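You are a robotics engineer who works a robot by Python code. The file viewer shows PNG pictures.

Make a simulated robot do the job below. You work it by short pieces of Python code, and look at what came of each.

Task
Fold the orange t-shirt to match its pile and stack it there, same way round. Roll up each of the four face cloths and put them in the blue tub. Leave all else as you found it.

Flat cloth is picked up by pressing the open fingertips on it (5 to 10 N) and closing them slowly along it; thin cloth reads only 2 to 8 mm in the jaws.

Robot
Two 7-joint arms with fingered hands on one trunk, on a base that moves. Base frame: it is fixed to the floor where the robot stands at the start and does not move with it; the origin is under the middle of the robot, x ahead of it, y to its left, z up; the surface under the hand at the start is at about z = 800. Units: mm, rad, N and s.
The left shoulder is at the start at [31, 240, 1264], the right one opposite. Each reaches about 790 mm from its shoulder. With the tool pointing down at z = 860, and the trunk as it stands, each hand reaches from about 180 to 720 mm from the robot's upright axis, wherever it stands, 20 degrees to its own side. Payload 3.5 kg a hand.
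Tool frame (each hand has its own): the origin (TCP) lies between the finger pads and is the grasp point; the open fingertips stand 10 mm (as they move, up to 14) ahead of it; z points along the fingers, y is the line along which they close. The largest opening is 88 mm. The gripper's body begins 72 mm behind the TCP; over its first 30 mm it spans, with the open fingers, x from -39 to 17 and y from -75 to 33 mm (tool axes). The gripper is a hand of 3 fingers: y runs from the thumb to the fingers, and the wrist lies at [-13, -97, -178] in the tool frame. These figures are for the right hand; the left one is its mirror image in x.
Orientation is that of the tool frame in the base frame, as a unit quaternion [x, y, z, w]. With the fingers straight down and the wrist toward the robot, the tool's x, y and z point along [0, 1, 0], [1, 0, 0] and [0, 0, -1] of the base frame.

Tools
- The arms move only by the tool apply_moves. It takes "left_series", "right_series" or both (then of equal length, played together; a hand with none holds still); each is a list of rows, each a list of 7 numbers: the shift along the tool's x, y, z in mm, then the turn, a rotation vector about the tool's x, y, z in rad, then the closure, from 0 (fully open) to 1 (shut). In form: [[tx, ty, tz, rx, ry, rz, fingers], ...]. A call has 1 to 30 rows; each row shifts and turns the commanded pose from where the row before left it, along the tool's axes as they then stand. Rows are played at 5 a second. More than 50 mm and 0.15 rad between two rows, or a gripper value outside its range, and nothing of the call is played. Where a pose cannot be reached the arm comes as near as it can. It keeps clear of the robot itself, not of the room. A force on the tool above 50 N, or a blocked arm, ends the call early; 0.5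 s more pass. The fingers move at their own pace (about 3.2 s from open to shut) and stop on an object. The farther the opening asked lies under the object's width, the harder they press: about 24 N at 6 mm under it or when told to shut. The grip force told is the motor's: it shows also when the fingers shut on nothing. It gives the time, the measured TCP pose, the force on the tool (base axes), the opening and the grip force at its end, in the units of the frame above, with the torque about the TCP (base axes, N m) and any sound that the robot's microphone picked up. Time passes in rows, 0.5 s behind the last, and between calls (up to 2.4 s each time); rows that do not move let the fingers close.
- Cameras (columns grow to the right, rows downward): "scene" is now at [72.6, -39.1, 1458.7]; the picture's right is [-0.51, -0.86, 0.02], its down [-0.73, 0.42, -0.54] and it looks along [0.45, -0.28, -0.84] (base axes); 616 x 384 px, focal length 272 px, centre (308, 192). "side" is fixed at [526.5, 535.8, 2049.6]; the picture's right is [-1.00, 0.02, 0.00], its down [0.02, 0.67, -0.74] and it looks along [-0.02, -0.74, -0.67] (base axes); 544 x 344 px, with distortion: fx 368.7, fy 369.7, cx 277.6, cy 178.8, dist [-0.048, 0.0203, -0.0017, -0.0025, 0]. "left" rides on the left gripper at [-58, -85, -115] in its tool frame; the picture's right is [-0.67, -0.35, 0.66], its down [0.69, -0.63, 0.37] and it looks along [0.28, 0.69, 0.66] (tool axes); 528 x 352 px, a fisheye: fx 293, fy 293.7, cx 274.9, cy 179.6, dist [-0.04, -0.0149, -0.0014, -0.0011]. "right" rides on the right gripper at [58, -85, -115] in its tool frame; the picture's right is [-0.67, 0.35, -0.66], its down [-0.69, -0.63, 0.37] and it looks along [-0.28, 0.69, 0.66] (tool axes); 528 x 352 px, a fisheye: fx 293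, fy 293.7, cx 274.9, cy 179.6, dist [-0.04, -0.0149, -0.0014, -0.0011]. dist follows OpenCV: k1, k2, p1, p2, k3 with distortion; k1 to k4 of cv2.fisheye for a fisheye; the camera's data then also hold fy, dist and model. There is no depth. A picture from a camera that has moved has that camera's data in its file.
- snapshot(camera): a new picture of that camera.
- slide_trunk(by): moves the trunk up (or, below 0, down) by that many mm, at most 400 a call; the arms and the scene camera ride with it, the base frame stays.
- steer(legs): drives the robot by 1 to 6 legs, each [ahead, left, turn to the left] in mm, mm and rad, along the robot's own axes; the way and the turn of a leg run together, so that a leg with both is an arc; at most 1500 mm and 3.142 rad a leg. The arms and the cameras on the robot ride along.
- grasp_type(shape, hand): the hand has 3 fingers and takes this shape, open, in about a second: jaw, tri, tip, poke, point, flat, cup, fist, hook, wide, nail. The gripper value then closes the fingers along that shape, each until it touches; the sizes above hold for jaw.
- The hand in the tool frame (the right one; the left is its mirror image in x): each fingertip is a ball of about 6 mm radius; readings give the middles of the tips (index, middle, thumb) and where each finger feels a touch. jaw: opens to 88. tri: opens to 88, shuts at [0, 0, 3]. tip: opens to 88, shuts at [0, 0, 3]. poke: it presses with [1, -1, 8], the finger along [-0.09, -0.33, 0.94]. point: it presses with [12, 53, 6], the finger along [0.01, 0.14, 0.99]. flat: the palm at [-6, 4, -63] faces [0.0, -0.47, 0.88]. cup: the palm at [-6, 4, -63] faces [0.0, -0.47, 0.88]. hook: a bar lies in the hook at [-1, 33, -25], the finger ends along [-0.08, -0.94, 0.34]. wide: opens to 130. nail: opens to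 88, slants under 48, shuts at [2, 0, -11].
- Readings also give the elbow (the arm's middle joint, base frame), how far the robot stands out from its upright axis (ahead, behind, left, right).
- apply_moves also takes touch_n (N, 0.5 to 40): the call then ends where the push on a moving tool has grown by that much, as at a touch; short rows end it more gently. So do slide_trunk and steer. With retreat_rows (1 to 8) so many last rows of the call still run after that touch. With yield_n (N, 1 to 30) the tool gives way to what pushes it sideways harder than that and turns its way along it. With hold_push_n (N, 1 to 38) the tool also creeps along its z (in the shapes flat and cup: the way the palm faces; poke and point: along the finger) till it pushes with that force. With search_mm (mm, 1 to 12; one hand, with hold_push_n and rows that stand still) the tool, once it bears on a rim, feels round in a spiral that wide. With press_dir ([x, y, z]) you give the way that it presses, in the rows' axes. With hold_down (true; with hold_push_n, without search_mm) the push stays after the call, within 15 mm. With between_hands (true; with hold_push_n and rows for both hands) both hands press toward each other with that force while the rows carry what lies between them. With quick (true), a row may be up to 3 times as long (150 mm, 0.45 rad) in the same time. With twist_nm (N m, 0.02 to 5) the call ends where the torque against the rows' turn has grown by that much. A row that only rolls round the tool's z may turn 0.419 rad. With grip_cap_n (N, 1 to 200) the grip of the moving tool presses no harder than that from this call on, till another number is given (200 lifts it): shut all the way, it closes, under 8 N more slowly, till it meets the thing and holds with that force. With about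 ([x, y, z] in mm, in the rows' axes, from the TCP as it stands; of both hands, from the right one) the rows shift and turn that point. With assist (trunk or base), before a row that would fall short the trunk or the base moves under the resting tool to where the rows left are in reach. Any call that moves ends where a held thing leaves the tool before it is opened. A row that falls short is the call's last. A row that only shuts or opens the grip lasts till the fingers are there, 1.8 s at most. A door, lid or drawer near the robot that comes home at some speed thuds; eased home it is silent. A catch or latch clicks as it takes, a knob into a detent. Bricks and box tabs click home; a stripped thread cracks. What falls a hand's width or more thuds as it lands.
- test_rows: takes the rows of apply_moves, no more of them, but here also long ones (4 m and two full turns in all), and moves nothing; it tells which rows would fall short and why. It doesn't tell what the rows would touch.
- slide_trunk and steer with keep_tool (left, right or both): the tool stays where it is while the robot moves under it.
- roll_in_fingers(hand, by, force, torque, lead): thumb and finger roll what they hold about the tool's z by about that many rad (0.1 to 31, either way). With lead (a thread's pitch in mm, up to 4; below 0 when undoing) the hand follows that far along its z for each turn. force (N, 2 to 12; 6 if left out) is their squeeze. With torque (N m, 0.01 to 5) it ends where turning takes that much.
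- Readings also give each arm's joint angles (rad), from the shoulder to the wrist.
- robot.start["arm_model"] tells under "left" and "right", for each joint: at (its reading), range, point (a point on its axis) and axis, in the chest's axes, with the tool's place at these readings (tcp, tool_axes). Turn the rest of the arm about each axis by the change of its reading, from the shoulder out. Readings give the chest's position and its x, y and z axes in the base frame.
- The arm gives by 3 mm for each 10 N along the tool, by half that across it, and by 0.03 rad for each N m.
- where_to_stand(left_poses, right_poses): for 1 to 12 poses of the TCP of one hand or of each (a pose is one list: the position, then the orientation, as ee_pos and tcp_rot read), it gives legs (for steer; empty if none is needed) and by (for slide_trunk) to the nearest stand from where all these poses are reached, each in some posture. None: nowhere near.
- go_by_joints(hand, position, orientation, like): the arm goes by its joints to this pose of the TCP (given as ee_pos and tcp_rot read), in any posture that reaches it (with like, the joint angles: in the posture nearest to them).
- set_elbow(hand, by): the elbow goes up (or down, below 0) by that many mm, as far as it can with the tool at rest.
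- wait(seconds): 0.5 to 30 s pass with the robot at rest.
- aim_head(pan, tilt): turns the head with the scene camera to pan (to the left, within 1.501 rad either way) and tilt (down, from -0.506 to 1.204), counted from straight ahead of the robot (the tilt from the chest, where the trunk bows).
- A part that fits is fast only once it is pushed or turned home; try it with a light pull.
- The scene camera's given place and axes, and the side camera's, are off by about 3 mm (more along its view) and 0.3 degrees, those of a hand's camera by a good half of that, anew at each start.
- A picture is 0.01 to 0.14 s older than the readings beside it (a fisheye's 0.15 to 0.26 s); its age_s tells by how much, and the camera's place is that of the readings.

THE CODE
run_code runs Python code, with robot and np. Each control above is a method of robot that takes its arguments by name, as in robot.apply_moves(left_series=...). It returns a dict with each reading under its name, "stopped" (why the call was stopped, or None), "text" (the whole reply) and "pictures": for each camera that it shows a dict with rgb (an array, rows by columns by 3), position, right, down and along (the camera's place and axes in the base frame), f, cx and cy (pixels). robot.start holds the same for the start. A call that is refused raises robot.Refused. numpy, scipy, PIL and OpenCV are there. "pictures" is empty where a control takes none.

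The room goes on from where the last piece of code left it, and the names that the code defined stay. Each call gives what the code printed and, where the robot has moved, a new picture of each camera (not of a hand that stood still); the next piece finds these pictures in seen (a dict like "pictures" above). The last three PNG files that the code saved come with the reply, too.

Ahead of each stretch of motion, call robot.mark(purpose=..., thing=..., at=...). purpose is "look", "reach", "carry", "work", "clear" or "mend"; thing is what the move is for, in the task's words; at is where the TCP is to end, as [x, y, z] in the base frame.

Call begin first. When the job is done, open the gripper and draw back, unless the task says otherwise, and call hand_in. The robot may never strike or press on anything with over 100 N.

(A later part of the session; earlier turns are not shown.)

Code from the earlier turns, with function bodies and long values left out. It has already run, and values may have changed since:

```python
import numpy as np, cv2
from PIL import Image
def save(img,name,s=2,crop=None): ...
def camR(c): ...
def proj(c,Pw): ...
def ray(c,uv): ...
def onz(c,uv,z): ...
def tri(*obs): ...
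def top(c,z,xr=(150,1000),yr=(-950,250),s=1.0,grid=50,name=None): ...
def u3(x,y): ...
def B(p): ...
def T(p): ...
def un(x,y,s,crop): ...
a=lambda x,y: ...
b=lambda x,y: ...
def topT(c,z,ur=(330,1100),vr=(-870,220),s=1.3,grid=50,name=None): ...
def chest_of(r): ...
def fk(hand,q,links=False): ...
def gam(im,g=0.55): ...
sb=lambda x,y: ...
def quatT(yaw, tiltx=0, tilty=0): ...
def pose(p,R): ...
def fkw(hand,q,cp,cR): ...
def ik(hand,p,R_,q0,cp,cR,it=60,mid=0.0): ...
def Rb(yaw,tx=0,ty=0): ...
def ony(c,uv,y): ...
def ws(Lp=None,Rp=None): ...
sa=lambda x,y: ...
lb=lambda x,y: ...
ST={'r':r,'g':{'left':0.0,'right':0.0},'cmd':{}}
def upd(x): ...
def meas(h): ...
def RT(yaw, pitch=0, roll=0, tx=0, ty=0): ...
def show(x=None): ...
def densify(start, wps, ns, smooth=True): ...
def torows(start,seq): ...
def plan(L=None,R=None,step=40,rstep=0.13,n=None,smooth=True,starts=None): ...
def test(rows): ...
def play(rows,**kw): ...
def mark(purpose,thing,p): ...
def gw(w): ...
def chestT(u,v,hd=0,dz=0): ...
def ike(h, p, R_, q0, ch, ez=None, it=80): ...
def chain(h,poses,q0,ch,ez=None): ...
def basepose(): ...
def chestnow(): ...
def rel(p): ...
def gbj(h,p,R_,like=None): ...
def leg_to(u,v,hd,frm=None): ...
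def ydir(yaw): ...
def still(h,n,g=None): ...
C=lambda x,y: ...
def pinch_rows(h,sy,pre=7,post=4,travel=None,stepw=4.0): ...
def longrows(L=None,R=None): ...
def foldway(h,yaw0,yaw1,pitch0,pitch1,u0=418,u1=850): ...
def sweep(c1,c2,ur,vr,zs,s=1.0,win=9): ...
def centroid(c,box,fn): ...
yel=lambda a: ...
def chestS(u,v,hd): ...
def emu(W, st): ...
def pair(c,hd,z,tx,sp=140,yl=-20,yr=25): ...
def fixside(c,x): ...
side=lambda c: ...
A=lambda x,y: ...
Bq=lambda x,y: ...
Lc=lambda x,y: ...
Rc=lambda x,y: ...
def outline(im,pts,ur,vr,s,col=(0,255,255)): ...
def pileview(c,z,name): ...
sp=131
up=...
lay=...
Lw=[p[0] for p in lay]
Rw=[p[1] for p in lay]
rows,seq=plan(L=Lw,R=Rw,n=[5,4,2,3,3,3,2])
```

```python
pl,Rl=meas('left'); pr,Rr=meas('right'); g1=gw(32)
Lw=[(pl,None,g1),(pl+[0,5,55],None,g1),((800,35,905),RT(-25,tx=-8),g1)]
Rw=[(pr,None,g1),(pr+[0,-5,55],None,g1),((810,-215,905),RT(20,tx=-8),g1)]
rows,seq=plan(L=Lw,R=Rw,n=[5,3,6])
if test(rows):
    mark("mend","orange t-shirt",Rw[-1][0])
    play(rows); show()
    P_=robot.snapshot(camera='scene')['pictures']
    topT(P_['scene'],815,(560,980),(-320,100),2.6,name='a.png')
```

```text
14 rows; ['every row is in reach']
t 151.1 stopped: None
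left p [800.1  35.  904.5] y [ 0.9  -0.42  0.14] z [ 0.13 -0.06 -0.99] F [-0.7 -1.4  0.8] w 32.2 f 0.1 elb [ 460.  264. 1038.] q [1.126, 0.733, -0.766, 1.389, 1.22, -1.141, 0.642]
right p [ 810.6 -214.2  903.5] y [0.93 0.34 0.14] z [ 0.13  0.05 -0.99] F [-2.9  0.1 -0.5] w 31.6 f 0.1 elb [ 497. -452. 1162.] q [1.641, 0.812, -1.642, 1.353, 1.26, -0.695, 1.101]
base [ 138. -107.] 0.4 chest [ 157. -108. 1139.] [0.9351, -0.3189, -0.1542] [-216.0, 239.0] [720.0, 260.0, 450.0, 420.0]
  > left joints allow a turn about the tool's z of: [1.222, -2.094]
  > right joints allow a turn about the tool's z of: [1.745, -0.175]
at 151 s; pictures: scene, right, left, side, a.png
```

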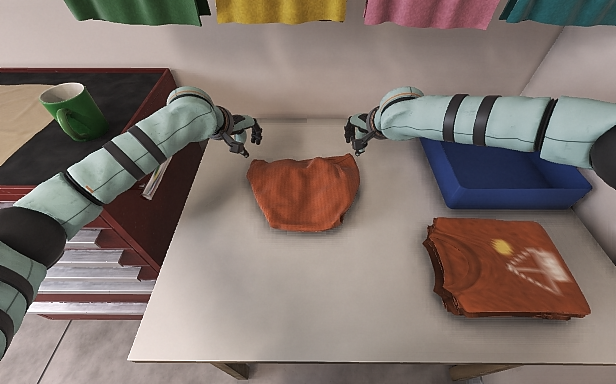

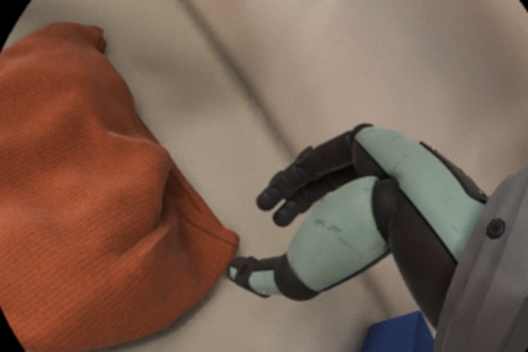

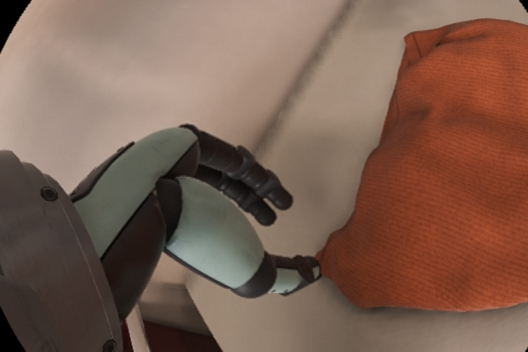

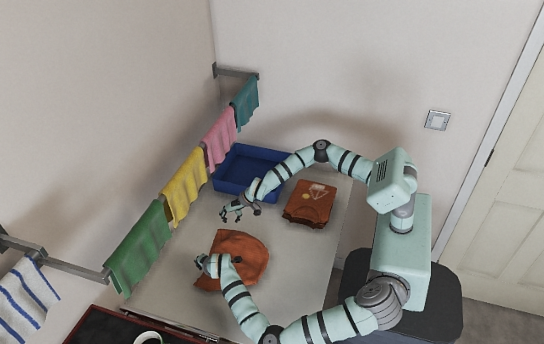

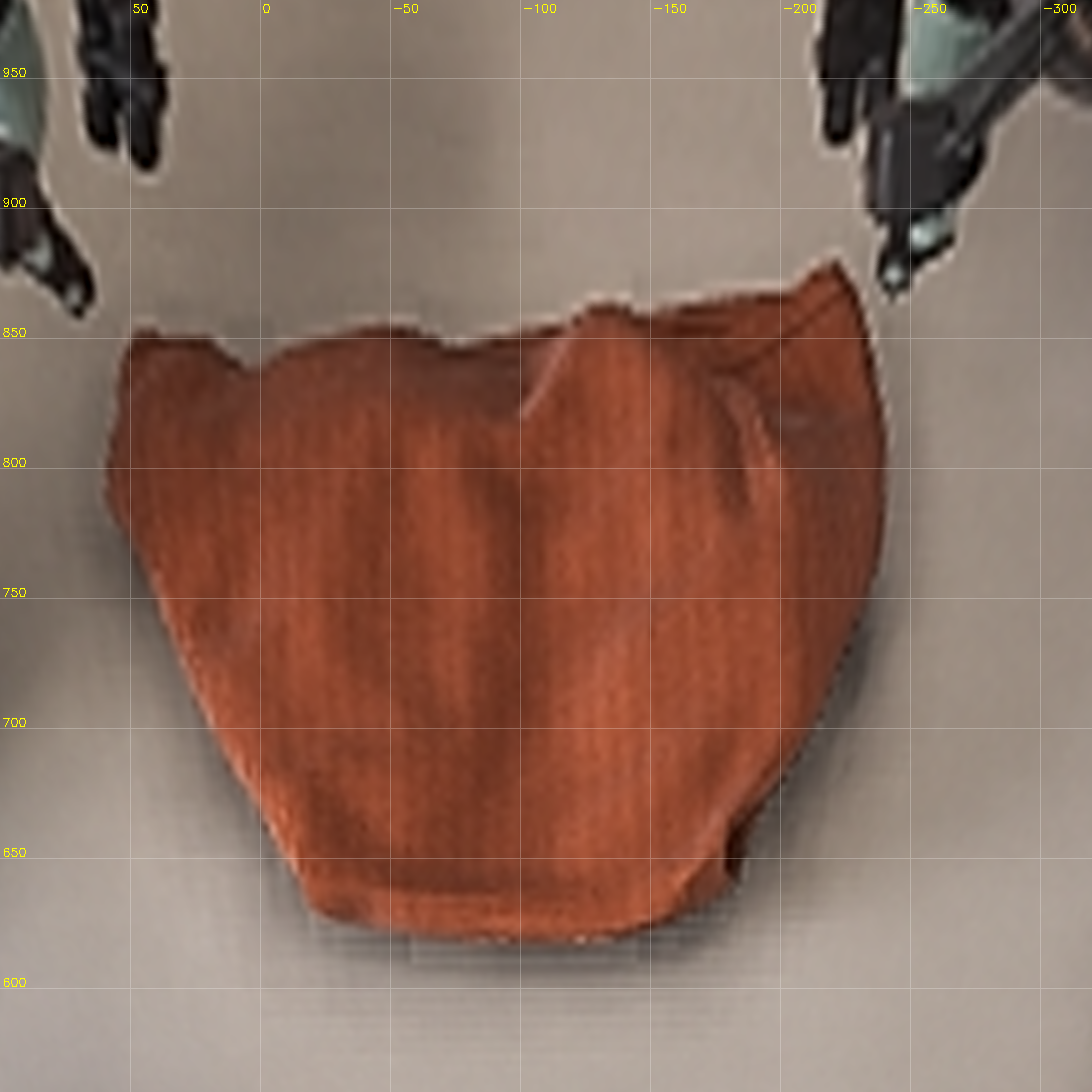

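```python
RL=RT(-12,tx=-5); RR=RT(8,tx=-6); pL=np.array([838,36,816.]); pR=np.array([857,-218,816.])
Lw=[(pL+[-3,0,35],RL,g1),(pL,RL,g1)]; Rw=[(pR+[-3,0,35],RR,g1),(pR,RR,g1)]
rows,seq=plan(L=Lw,R=Rw,n=[4,4])
if test(rows):
    mark("mend","orange t-shirt",pR)
    play(rows); show()
    if not ST['r']['stopped']:
        play({'left':pinch_rows('left',-1,pre=7,travel=8),'right':pinch_rows('right',-1,pre=7,travel=8)},hold_push_n=6); show()
        if min(ST['r']['left_grip_width'],ST['r']['right_grip_width'])>2:
            Lw=[((818,38,880),RT(-14,tx=-6),1),((770,38,955),RT(-18,tx=-8),1),((690,36,1000),RT(-22,tx=-10),1)]
            Rw=[((832,-220,880),RT(10,tx=-6),1),((778,-228,955),RT(16,tx=-8),1),((690,-234,1000),RT(22,tx=-10),1)]
            rows,seq=plan(L=Lw,R=Rw,n=[4,4,4])
            if test(rows): play(rows); show()
```

```text
8 rows; ['every row is in reach']
t 154.0 stopped: None
left p [837.9  35.5 817.1] y [ 0.97 -0.2   0.09] z [ 0.09 -0.02 -1.  ] F [ 0.3 -0.1  1.8] w 32.2 f 0.0 elb [ 473.  205. 1013.] q [1.14, 0.518, -0.822, 1.014, 0.972, -1.004, 0.757]
right p [ 856.5 -218.5  816.1] y [0.98 0.14 0.1 ] z [ 0.1   0.01 -0.99] F [-1.3  0.7 -0.3] w 31.6 f 0.2 elb [ 511. -381. 1095.] q [1.508, 0.511, -1.642, 0.852, 1.276, -0.665, 1.093]
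base [ 138. -107.] 0.4 chest [ 157. -108. 1139.] [0.9351, -0.319, -0.1543] [-216.0, 239.0] [770.0, 260.0, 390.0, 350.0]
  > left joints allow a turn about the tool's z of: [0.698, -1.047]
  > right joints allow a turn about the tool's z of: [0.698, -0.175]
t 157.9 stopped: None
left p [830.4  37.6 809.7] y [ 0.97 -0.2   0.09] z [ 0.09 -0.02 -1.  ] F [-0.4 -0.   6.6] w 4.9 f 24.3 elb [ 468.  210. 1007.] q [1.112, 0.527, -0.824, 1.042, 0.949, -0.995, 0.771]
right p [ 848.6 -219.8  809.5] y [0.98 0.14 0.1 ] z [ 0.1   0.01 -0.99] F [-1.6 -0.1  6. ] w 6.4 f 24.0 elb [ 509. -387. 1092.] q [1.496, 0.525, -1.648, 0.894, 1.222, -0.663, 1.148]
base [ 138. -107.] 0.4 chest [ 155. -108. 1139.] [0.9354, -0.3191, -0.1523] [-216.0, 239.0] [750.0, 260.0, 390.0, 360.0]
  > left_mean force: [0.01, -0.53, 5.41]
  > right_mean force: [-0.9, 0.83, 5.56]
  > left joints allow a turn about the tool's z of: [0.698, -1.222]
  > right joints allow a turn about the tool's z of: [0.873, -0.175]
12 rows; ['every row is in reach']
t 160.9 stopped: None
left p [691.7  36.  996.9] y [ 0.91 -0.37  0.17] z [ 0.16 -0.07 -0.99] F [-0.9 -2.   0.3] w 0.0 f 23.7 elb [ 429.  324. 1065.] q [1.079, 0.969, -0.649, 1.995, 1.33, -1.524, 1.155]
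right p [ 691.2 -233.4  996.7] y [0.92 0.36 0.17] z [ 0.16  0.07 -0.99] F [-3.1  1.   0.6] w 4.3 f 23.8 elb [ 437. -534. 1225.] q [1.777, 1.196, -1.578, 2.018, 1.229, -0.97, 1.431]
base [ 138. -107.] 0.4 chest [ 157. -108. 1138.] [0.9349, -0.3189, -0.1556] [-216.0, 239.0] [600.0, 260.0, 500.0, 500.0]
  > left joints allow a turn about the tool's z of: [2.269, -1.222]
  > right joints allow a turn about the tool's z of: [2.094, -0.349]
at 161 s; pictures: scene, right, left, side
```

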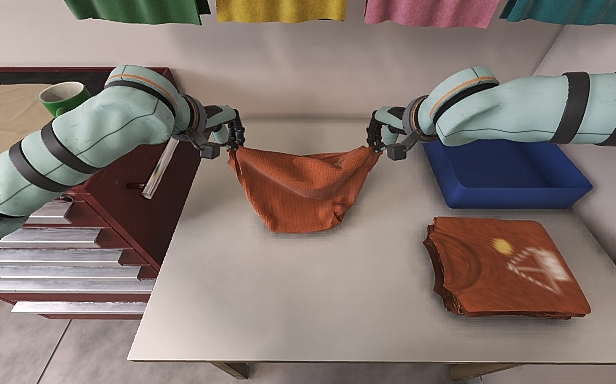

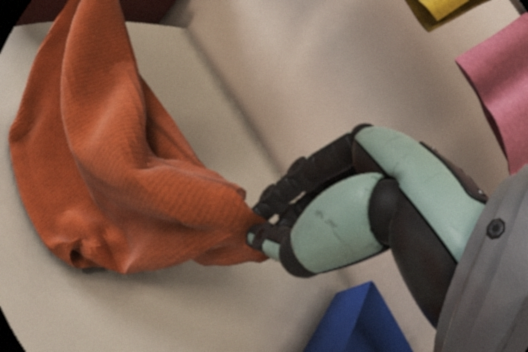

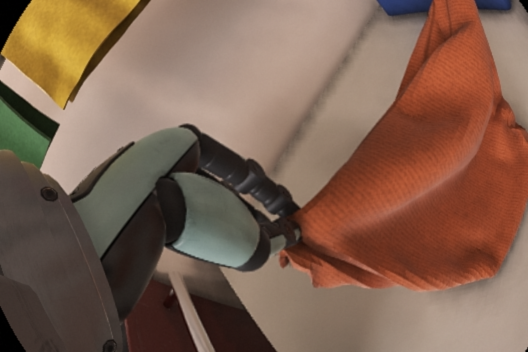

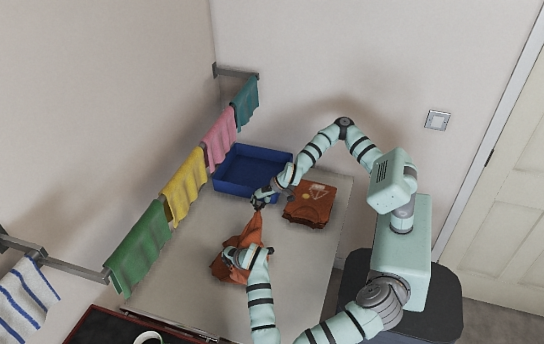

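```python
mark("mend","orange t-shirt",(425,-260,826))
upd(robot.steer(legs=[leg_to(35,-107,0)]))
Lw=[((530,52,965),RT(-28,tx=-10),1),((460,60,895),RT(-32,tx=-8),1),((420,62,826),RT(-35,tx=-6),1)]
Rw=[((530,-250,965),RT(28,tx=-10),1),((460,-258,895),RT(32,tx=-8),1),((420,-260,826),RT(35,tx=-6),1)]
rows,seq=plan(L=Lw,R=Rw,n=[4,4,5])
if test(rows):
    play(rows); show()
    topT(robot.snapshot(camera='scene')['pictures']['scene'],808,(340,950),(-420,230),1.9,name='a.png')
```

```text
13 rows; ['every row is in reach']
t 167.6 stopped: None
left p [420.3  61.9 826.1] y [ 0.81 -0.57  0.11] z [ 0.09 -0.06 -0.99] F [ 0.5 -3.4  1.1] w 0.0 f 23.8 elb [185. 386. 995.] q [0.401, 1.115, -0.674, 2.381, 0.878, -1.148, 0.939]
right p [ 421.2 -259.6  825.7] y [0.82 0.57 0.1 ] z [ 0.08  0.06 -1.  ] F [-1.6  1.5 -0.2] w 4.3 f 24.4 elb [ 287. -590. 1121.] q [1.225, 1.283, -1.634, 2.395, 0.508, -0.946, 1.595]
base [  31. -106.] -0.0 chest [  52. -108. 1138.] [0.9331, -0.3252, -0.1538] [-215.0, 239.0] [430.0, 240.0, 560.0, 550.0]
  > left joints allow a turn about the tool's z of: [4.887, -1.745]
  > right joints allow a turn about the tool's z of: [1.047, -3.84]
at 168 s; pictures: scene, right, left, side, a.png
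```

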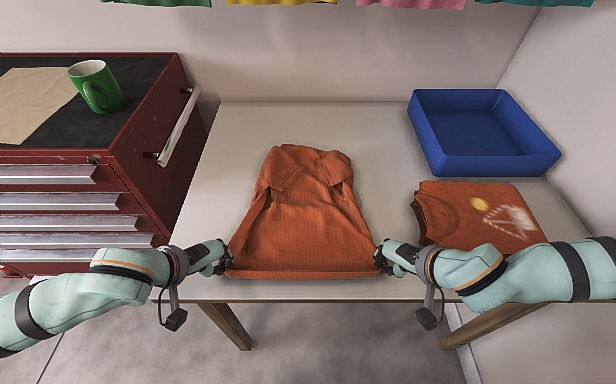

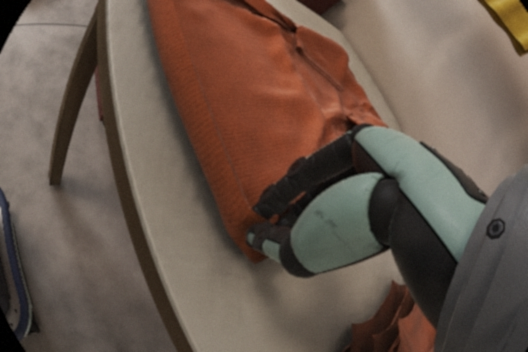

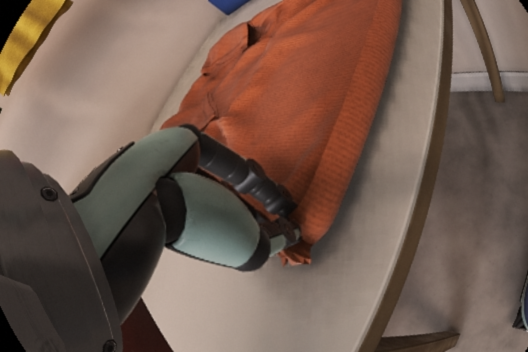

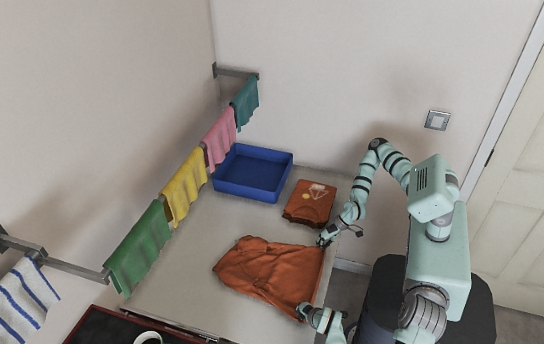

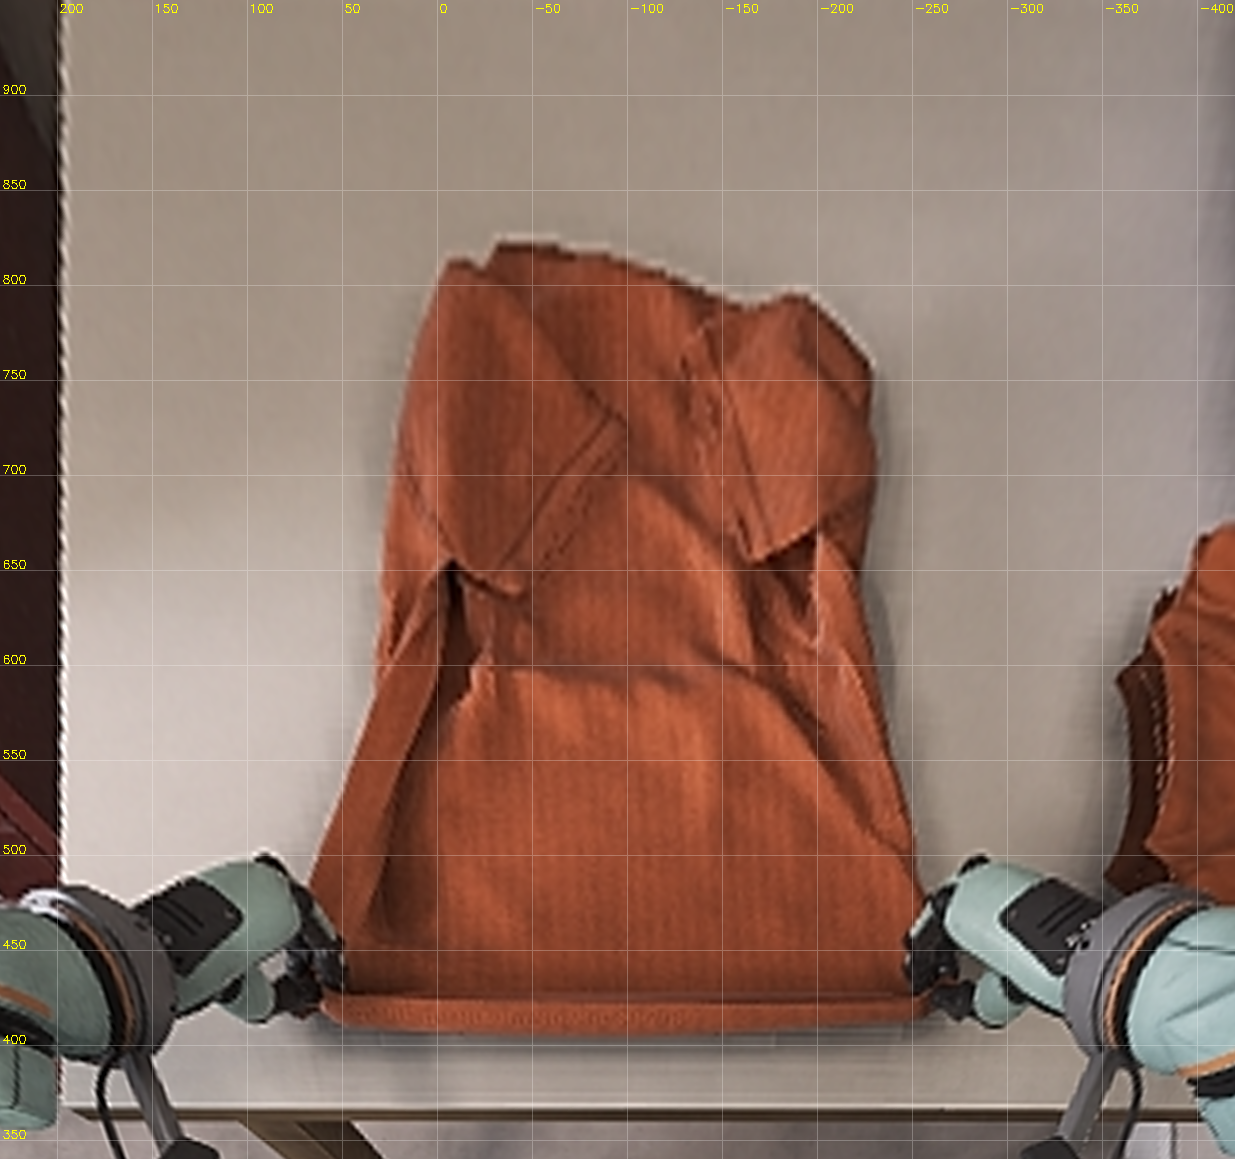

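```python
pl,Rl=meas('left'); pr,Rr=meas('right'); g1=gw(30)
Lw=[(pl+[0,0,-4],RT(-35,tx=0),g1),((396,66,817),RT(-40,tx=8),g1),((372,72,817),RT(-50,tx=12),g1),((440,60,880),RT(-40,tx=5),g1),((660,20,905),RT(-20,tx=-5),g1)]
Rw=[(pr+[0,0,-4],RT(35,tx=0),g1),((396,-264,817),RT(40,tx=8),g1),((372,-270,817),RT(50,tx=12),g1),((440,-258,880),RT(40,tx=5),g1),((650,-225,905),RT(20,tx=-5),g1)]
rows,seq=plan(L=Lw,R=Rw,n=[5,3,3,4,6])
if test(rows):
    mark("mend","orange t-shirt",Rw[-1][0])
    play(rows)
    upd(robot.steer(legs=[leg_to(145,-107,0)])); show()
    topT(robot.snapshot(camera='scene')['pictures']['scene'],808,(340,950),(-420,230),1.9,name='a.png')
```

```text
21 rows; ['every row is in reach']
t 174.9 stopped: None
left p [775.6  19.2 904.2] y [ 0.94 -0.34  0.09] z [ 0.08 -0.03 -1.  ] F [-1.3 -0.9  0.3] w 29.6 f 0.1 elb [ 467.  266. 1027.] q [1.084, 0.744, -0.752, 1.576, 1.161, -1.347, 0.939]
right p [ 764.  -226.   906.7] y [0.94 0.34 0.09] z [ 0.09  0.03 -1.  ] F [-1.2  0.7 -0.8] w 27.8 f 0.1 elb [ 490. -487. 1180.] q [1.674, 0.941, -1.67, 1.642, 1.189, -0.81, 1.309]
base [ 143. -110.] -0.0 chest [ 169. -109. 1138.] [0.9327, -0.3251, -0.156] [-215.0, 239.0] [680.0, 260.0, 450.0, 450.0]
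at 175 s; pictures: scene, right, left, side, a.png
```

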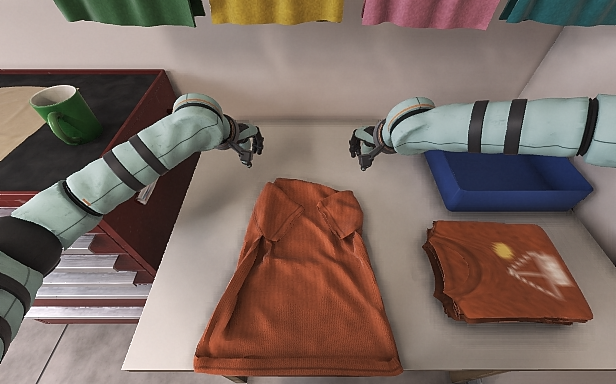

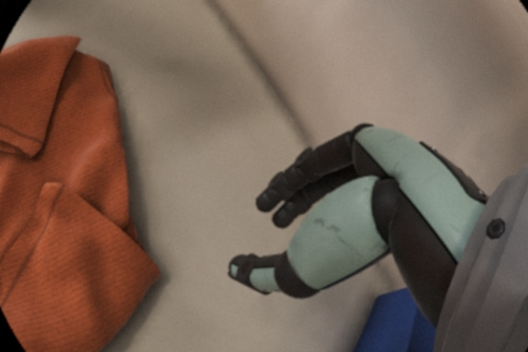

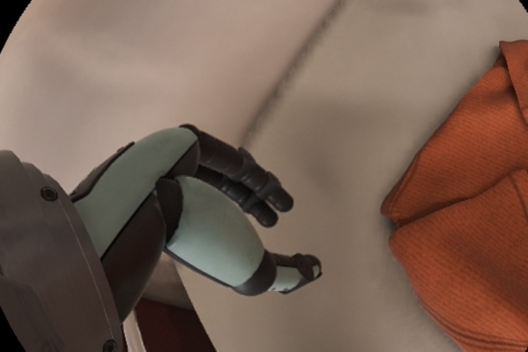

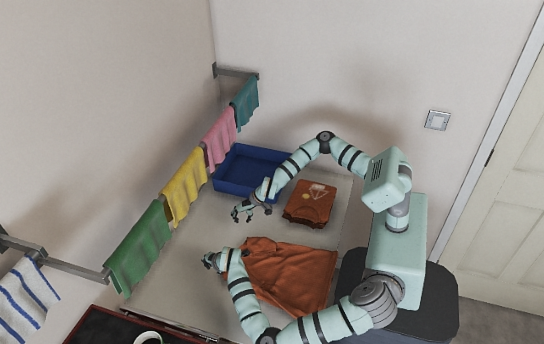

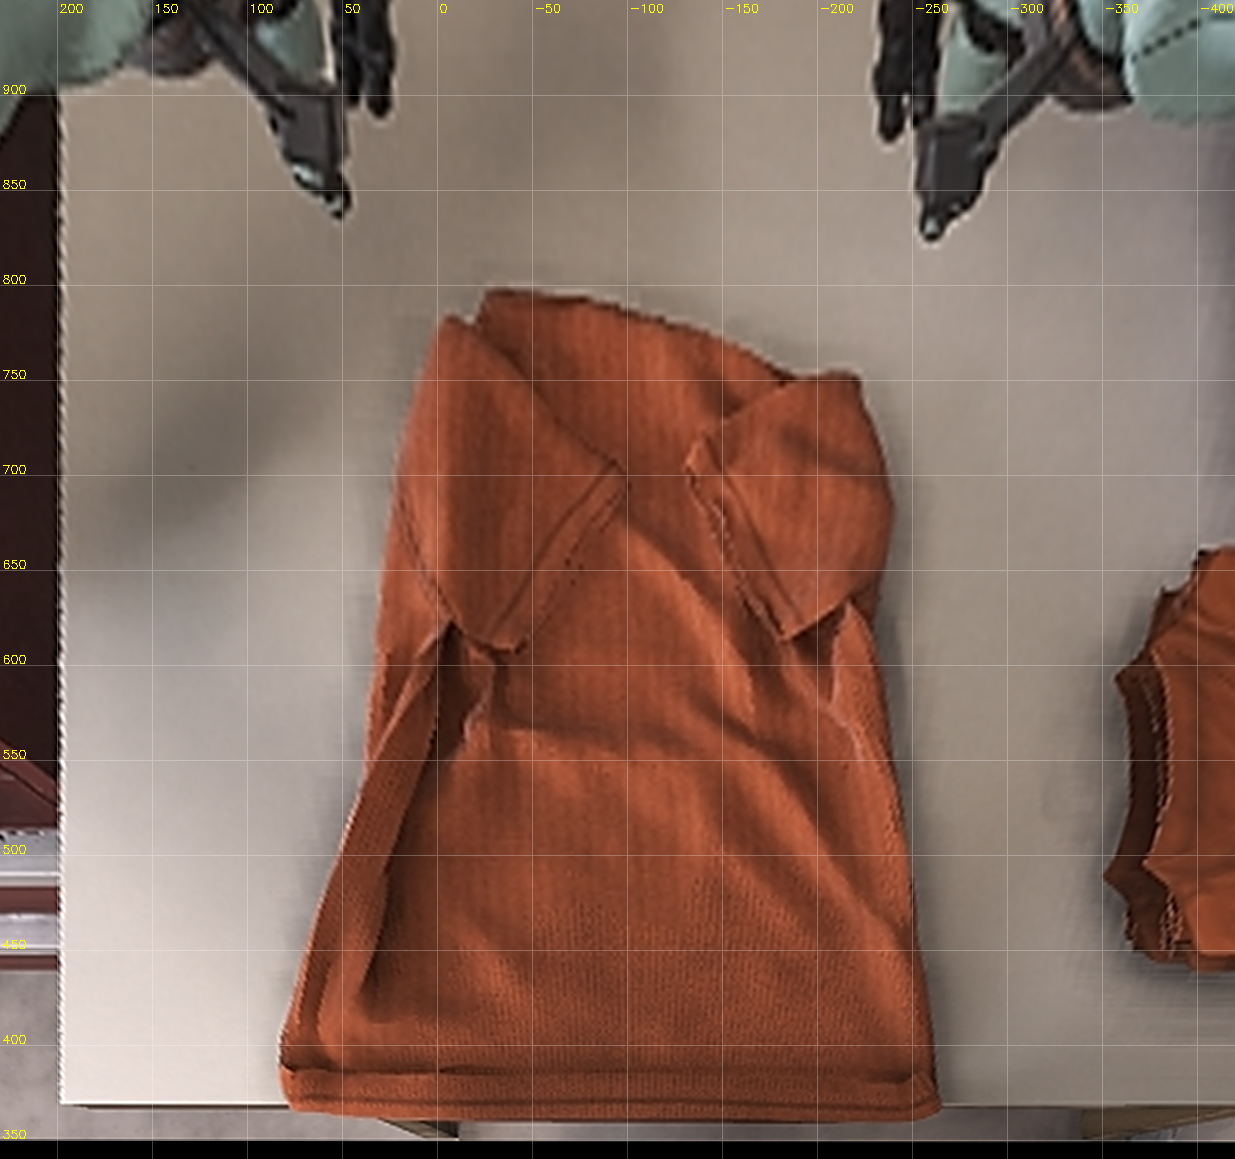

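```python
g1=gw(32)
RL=RT(-10,tx=-3); RR=RT(-5,tx=-3); pL=np.array([773,-2,819.]); pR=np.array([744,-216,819.])
Lw=[(pL+[0,3,38],RL,g1),(pL,RL,g1)]; Rw=[(pR+[2,0,38],RR,g1),(pR,RR,g1)]
rows,seq=plan(L=Lw,R=Rw,n=[4,4])
if test(rows):
    mark("mend","orange t-shirt",pR)
    play(rows); show()
    if not ST['r']['stopped']:
        play({'left':pinch_rows('left',-1,pre=8,travel=8),'right':pinch_rows('right',-1,pre=8,travel=8)},hold_push_n=6); show()
        if min(ST['r']['left_grip_width'],ST['r']['right_grip_width'])>2:
            Lw=[((750,8,880),RT(-10,tx=-6),1),((715,25,945),RT(-12,tx=-12),1),((680,38,990),RT(-12,tx=-18),1)]
            Rw=[((735,-222,880),RT(0,tx=-6),1),((710,-236,945),RT(6,tx=-12),1),((680,-248,990),RT(10,tx=-18),1)]
            rows,seq=plan(L=Lw,R=Rw,n=[4,4,4])
            if test(rows): play(rows); show()
```

```text
8 rows; ['every row is in reach']
t 177.5 stopped: None
left p [773.3  -1.9 820.3] y [ 0.98 -0.17  0.05] z [ 0.05 -0.01 -1.  ] F [-1.  -1.6  0.4] w 31.0 f 0.0 elb [462. 231. 988.] q [1.014, 0.588, -0.831, 1.449, 0.908, -1.321, 1.148]
right p [ 743.8 -215.8  818.7] y [ 0.99 -0.09  0.05] z [ 0.05 -0.   -1.  ] F [-3.2 -0.6  0.9] w 30.2 f 0.1 elb [ 510. -443. 1126.] q [1.55, 0.733, -1.7, 1.585, 1.052, -1.203, 2.009]
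base [ 143. -110.] -0.0 chest [ 168. -109. 1138.] [0.9328, -0.3251, -0.1554] [-215.0, 239.0] [680.0, 260.0, 420.0, 410.0]
  > left joints allow a turn about the tool's z of: [1.571, -1.745]
  > right joints allow a turn about the tool's z of: [1.571, -0.698]
t 181.6 stopped: None
left p [764.9  -1.2 811.3] y [ 0.98 -0.17  0.05] z [ 0.05 -0.01 -1.  ] F [-1.9 -1.3  5.3] w 0.0 f 24.2 elb [457. 233. 981.] q [0.988, 0.59, -0.836, 1.466, 0.883, -1.312, 1.159]
right p [ 736.2 -214.7  809.8] y [ 0.99 -0.09  0.05] z [ 0.05 -0.   -1.  ] F [-3.1 -0.   5. ] w 5.8 f 24.2 elb [ 509. -444. 1119.] q [1.527, 0.726, -1.702, 1.595, 1.025, -1.211, 2.035]
base [ 143. -110.] -0.0 chest [ 166. -110. 1138.] [0.9331, -0.3252, -0.1536] [-215.0, 239.0] [650.0, 260.0, 420.0, 410.0]
  > left_mean force: [-1.65, -1.35, 4.39]
  > right_mean force: [-2.27, 1.61, 3.35]
  > left joints allow a turn about the tool's z of: [1.571, -1.745]
  > right joints allow a turn about the tool's z of: [1.047, -0.873]
at 182 s; pictures: scene, right, left, side
```

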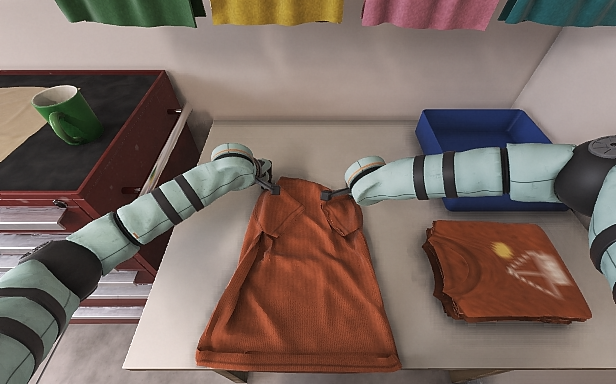

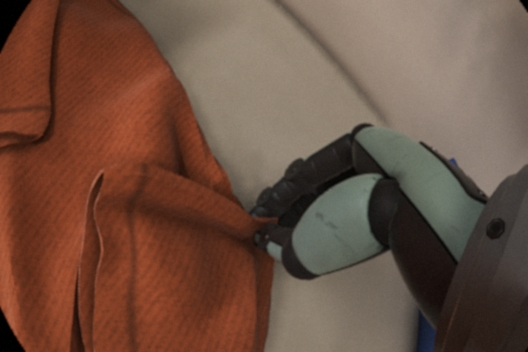

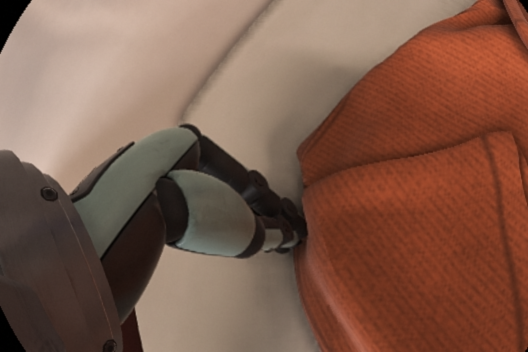

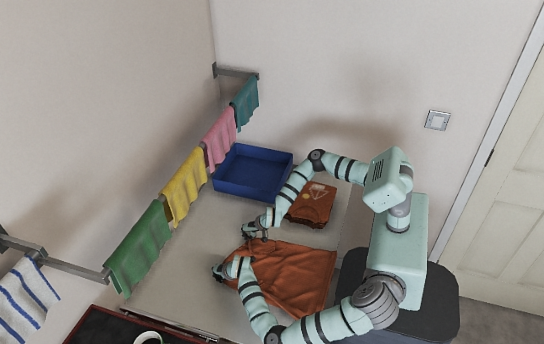

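```python
save(gam(seen['left']['rgb'],.7),'a.png',4,(220,60,528,352))
im=np.hstack([topT(seen['left'],812,(600,850),(-130,80),3),topT(seen['scene'],812,(600,850),(-130,80),3)]); Image.fromarray(gam(im,.7)).save('b.png')
print(ST['r']['text'])
```

```text
time_s: 181.6
left_ee_pos: [722.4, -251.4, 811.3]
left_tcp_rot: [0.862, 0.507, 0.012, 0.023]
left_wrist_force: [-2.2, -0.6, 5.3]
left_mean force: [-1.65, -1.35, 4.39]
left_ft_torque: [0.13, -0.17, 0.03]
left_grip_width: 0.0
left_finger_force: 24.2
left_shape: jaw
left_fingertips: [[-5.8, -0.6, 2.7], [9.4, 0.3, 3.0], [1.9, -2.8, 3.0]]
left_joint angles: [0.988, 0.59, -0.836, 1.466, 0.883, -1.312, 1.159]
left_elbow: [508.0, 71.0, 981.0]
right_ee_pos: [625.4, -443.8, 809.8]
right_tcp_rot: [0.838, 0.544, 0.015, 0.022]
right_wrist_force: [-2.9, 1.0, 5.0]
right_mean force: [-2.27, 1.61, 3.35]
right_ft_torque: [-0.11, -0.34, -0.12]
right_grip_width: 5.8
right_finger_force: 24.2
right_shape: jaw
right_fingertips: [[5.9, 5.1, 2.1], [-8.8, 9.4, 2.1], [-1.9, 1.0, -0.5]]
right_joint angles: [1.527, 0.726, -1.702, 1.595, 1.025, -1.211, 2.035]
right_elbow: [336.0, -586.0, 1119.1]
left joints allow a turn about the tool's z of: [1.571, -1.745]
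right joints allow a turn about the tool's z of: [1.047, -0.873]
trunk travel left (down, up): [-215.0, 239.0]
robot x, y, heading: [99.3, -151.0, -0.334]
stands out: [650.0, 260.0, 420.0, 410.0]
chest position: [121.4, -158.0, 1138.0]
chest axes: [[0.9331, -0.3252, -0.1536], [0.3291, 0.9443, 0.0], [0.1451, -0.0506, 0.9881]]
head pan, tilt: [0.0, 0.719]
at 182 s; pictures: a.png, b.png
```

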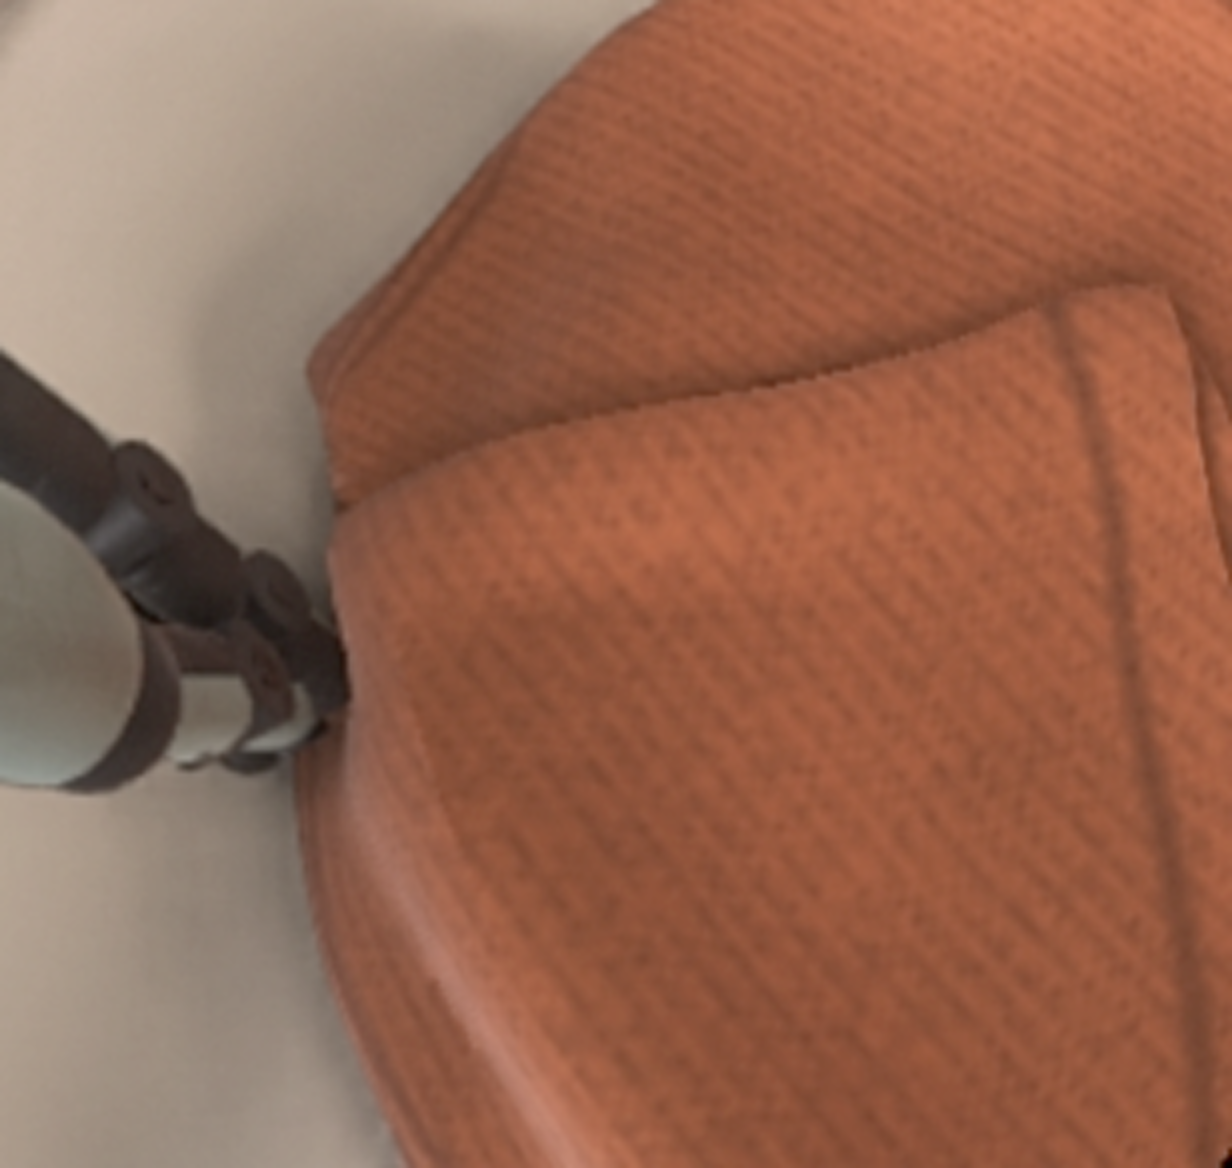

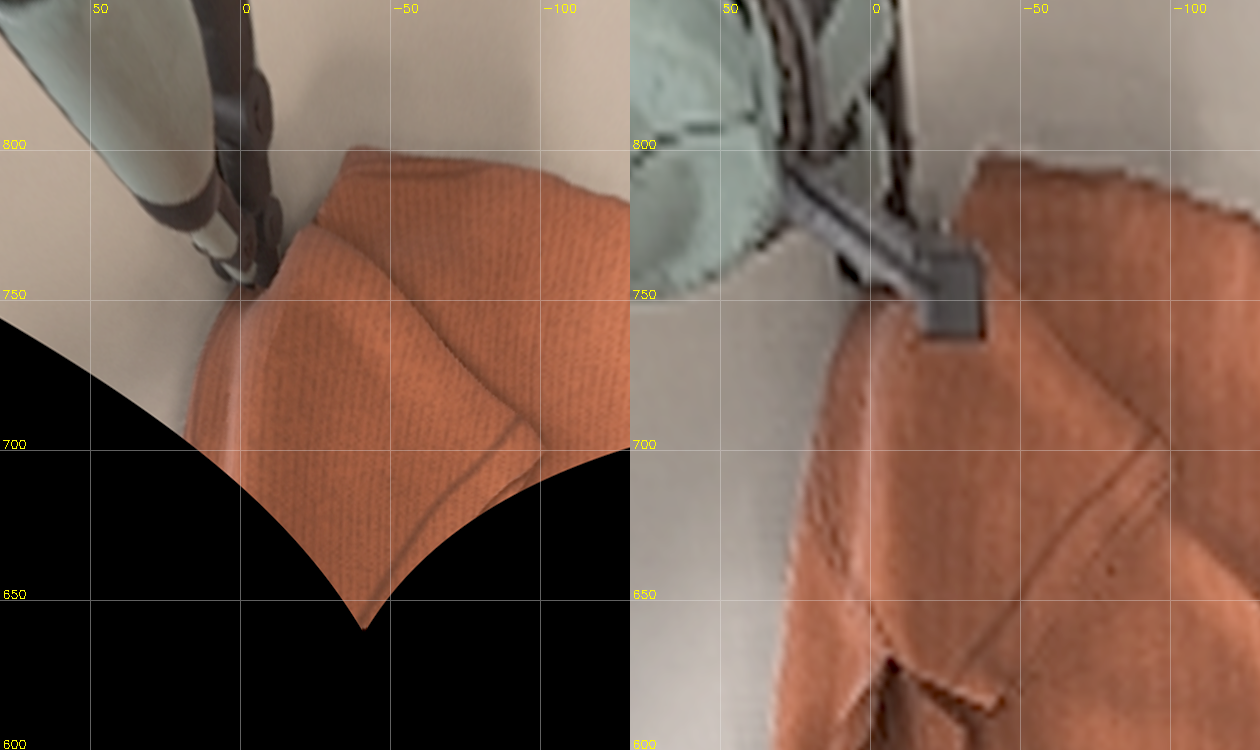

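```python
pl,Rl=meas('left'); g1=gw(36); RL=RT(2,tx=-2)
Lw=[(pl+[3,6,20],None,gw(20)),((764,-10,856),RL,g1),((760,-23,846),RL,g1),((760,-23,819),RL,g1)]
rows,seq=plan(L=Lw,n=[2,3,2,3])
if test(rows):
    mark("mend","orange t-shirt",Lw[-1][0])
    play(rows)
    play({'left':pinch_rows('left',-1,pre=8,travel=8)},hold_push_n=6); show()
    if min(ST['r']['left_grip_width'],ST['r']['right_grip_width'])>2:
        Lw=[((745,-8,880),RT(-4,tx=-6),1),((715,16,945),RT(-8,tx=-12),1),((680,34,990),RT(-10,tx=-18),1)]
        Rw=[((735,-222,880),RT(0,tx=-6),1),((710,-236,945),RT(6,tx=-12),1),((680,-246,990),RT(10,tx=-18),1)]
        rows,seq=plan(L=Lw,R=Rw,n=[4,4,4])
        if test(rows): play(rows); show()
```

```text
10 rows; ['every row is in reach']
t 189.6 stopped: None
left p [753.2 -23.2 811.4] y [1.   0.03 0.04] z [ 0.04  0.   -1.  ] F [-1.  -0.5  6.4] w 7.2 f 23.6 elb [460. 205. 970.] q [0.991, 0.487, -0.834, 1.478, 0.812, -1.557, 1.484]
right p [ 736.  -214.8  810. ] y [ 0.99 -0.09  0.05] z [ 0.05 -0.   -1.  ] F [-2.4  1.1  6. ] w 4.1 f 24.2 elb [ 509. -444. 1119.] q [1.527, 0.728, -1.7, 1.595, 1.023, -1.211, 2.035]
base [ 143. -110.] -0.0 chest [ 166. -109. 1138.] [0.9331, -0.3252, -0.1535] [-215.0, 239.0] [650.0, 260.0, 390.0, 410.0]
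  > left_mean force: [-0.23, -0.45, 4.76]
  > right_mean force: [-1.74, 2.1, 5.55]
  > left joints allow a turn about the tool's z of: [1.92, -1.571]
12 rows; ['every row is in reach']
t 192.5 stopped: None
left p [680.2  31.9 987.6] y [ 0.94 -0.17  0.3 ] z [ 0.3  -0.05 -0.95] F [ 0.2 -7.2 -1.7] w 4.3 f 23.9 elb [ 429.  313. 1019.] q [0.93, 0.876, -0.595, 2.192, 1.056, -1.766, 1.497]
right p [ 679.6 -245.4  987.8] y [0.94 0.17 0.31] z [ 0.31  0.06 -0.95] F [-1.9  6.7  1.8] w 3.5 f 23.7 elb [ 444. -544. 1212.] q [1.716, 1.203, -1.585, 2.215, 0.942, -1.265, 1.958]
base [ 143. -110.] -0.0 chest [ 167. -110. 1138.] [0.933, -0.3251, -0.1542] [-215.0, 239.0] [570.0, 260.0, 500.0, 500.0]
  > left joints allow a turn about the tool's z of: [5.236, -0.698]
  > right joints allow a turn about the tool's z of: [0.698, -0.698]
at 193 s; pictures: scene, right, left, side
```

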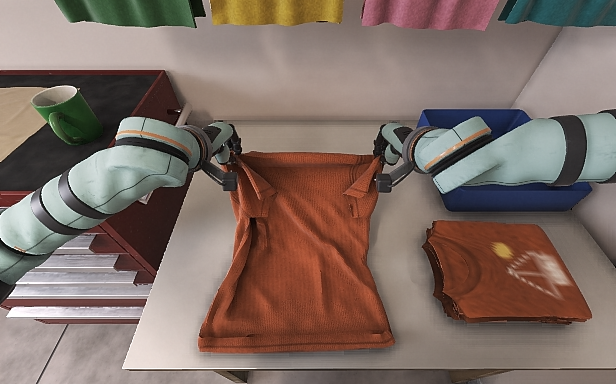

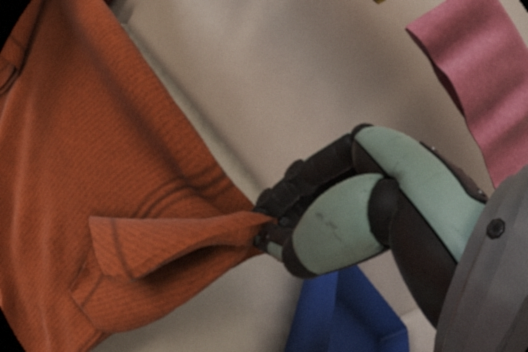

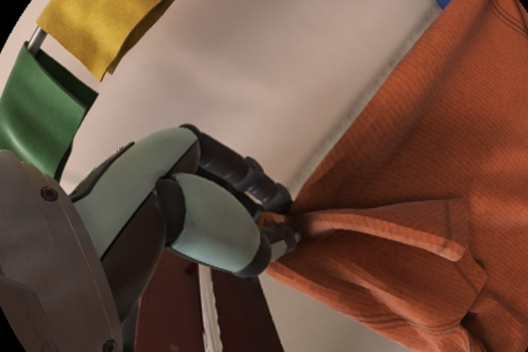

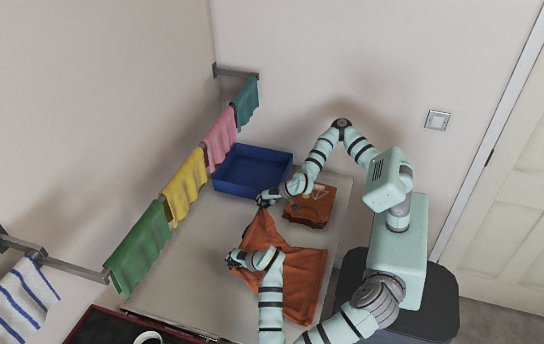

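```python
path=[(760,955,-18,268),(822,905,-20,262),(812,868,-20,260),(775,836,-18,260),(742,819,-15,260)]
Lw=[((u,-107+s_/2,z),RT(-10,tx=tx),1) for u,z,tx,s_ in path]; Rw=[((u,-107-s_/2,z),RT(10,tx=tx),1) for u,z,tx,s_ in path]
rows,seq=plan(L=Lw,R=Rw,n=[4,4,2,3,3])
if test(rows):
    mark("mend","orange t-shirt",Rw[-1][0])
    play(rows); show()
    topT(robot.snapshot(camera='scene')['pictures']['scene'],808,(340,950),(-420,230),1.9,name='a.png')
```

```text
16 rows; ['every row is in reach']
t 198.6 stopped: None
left p [741.9  24.  820.1] y [ 0.95 -0.17  0.26] z [ 0.26 -0.05 -0.96] F [ 3.5 -3.2  3.6] w 4.3 f 24.3 elb [409. 272. 950.] q [0.771, 0.667, -0.742, 1.724, 0.579, -1.22, 1.213]
right p [ 742.4 -238.5  819.7] y [0.95 0.17 0.26] z [ 0.26  0.04 -0.97] F [-1.6  3.5  3.4] w 3.5 f 24.1 elb [ 481. -499. 1099.] q [1.374, 0.892, -1.607, 1.728, 0.565, -1.011, 1.901]
base [ 143. -110.] -0.0 chest [ 167. -109. 1139.] [0.9332, -0.3252, -0.1532] [-215.0, 239.0] [630.0, 260.0, 460.0, 460.0]
  > left joints allow a turn about the tool's z of: [4.712, -2.094]
  > right joints allow a turn about the tool's z of: [1.222, -5.76]
at 199 s; pictures: scene, right, left, side, a.png
```

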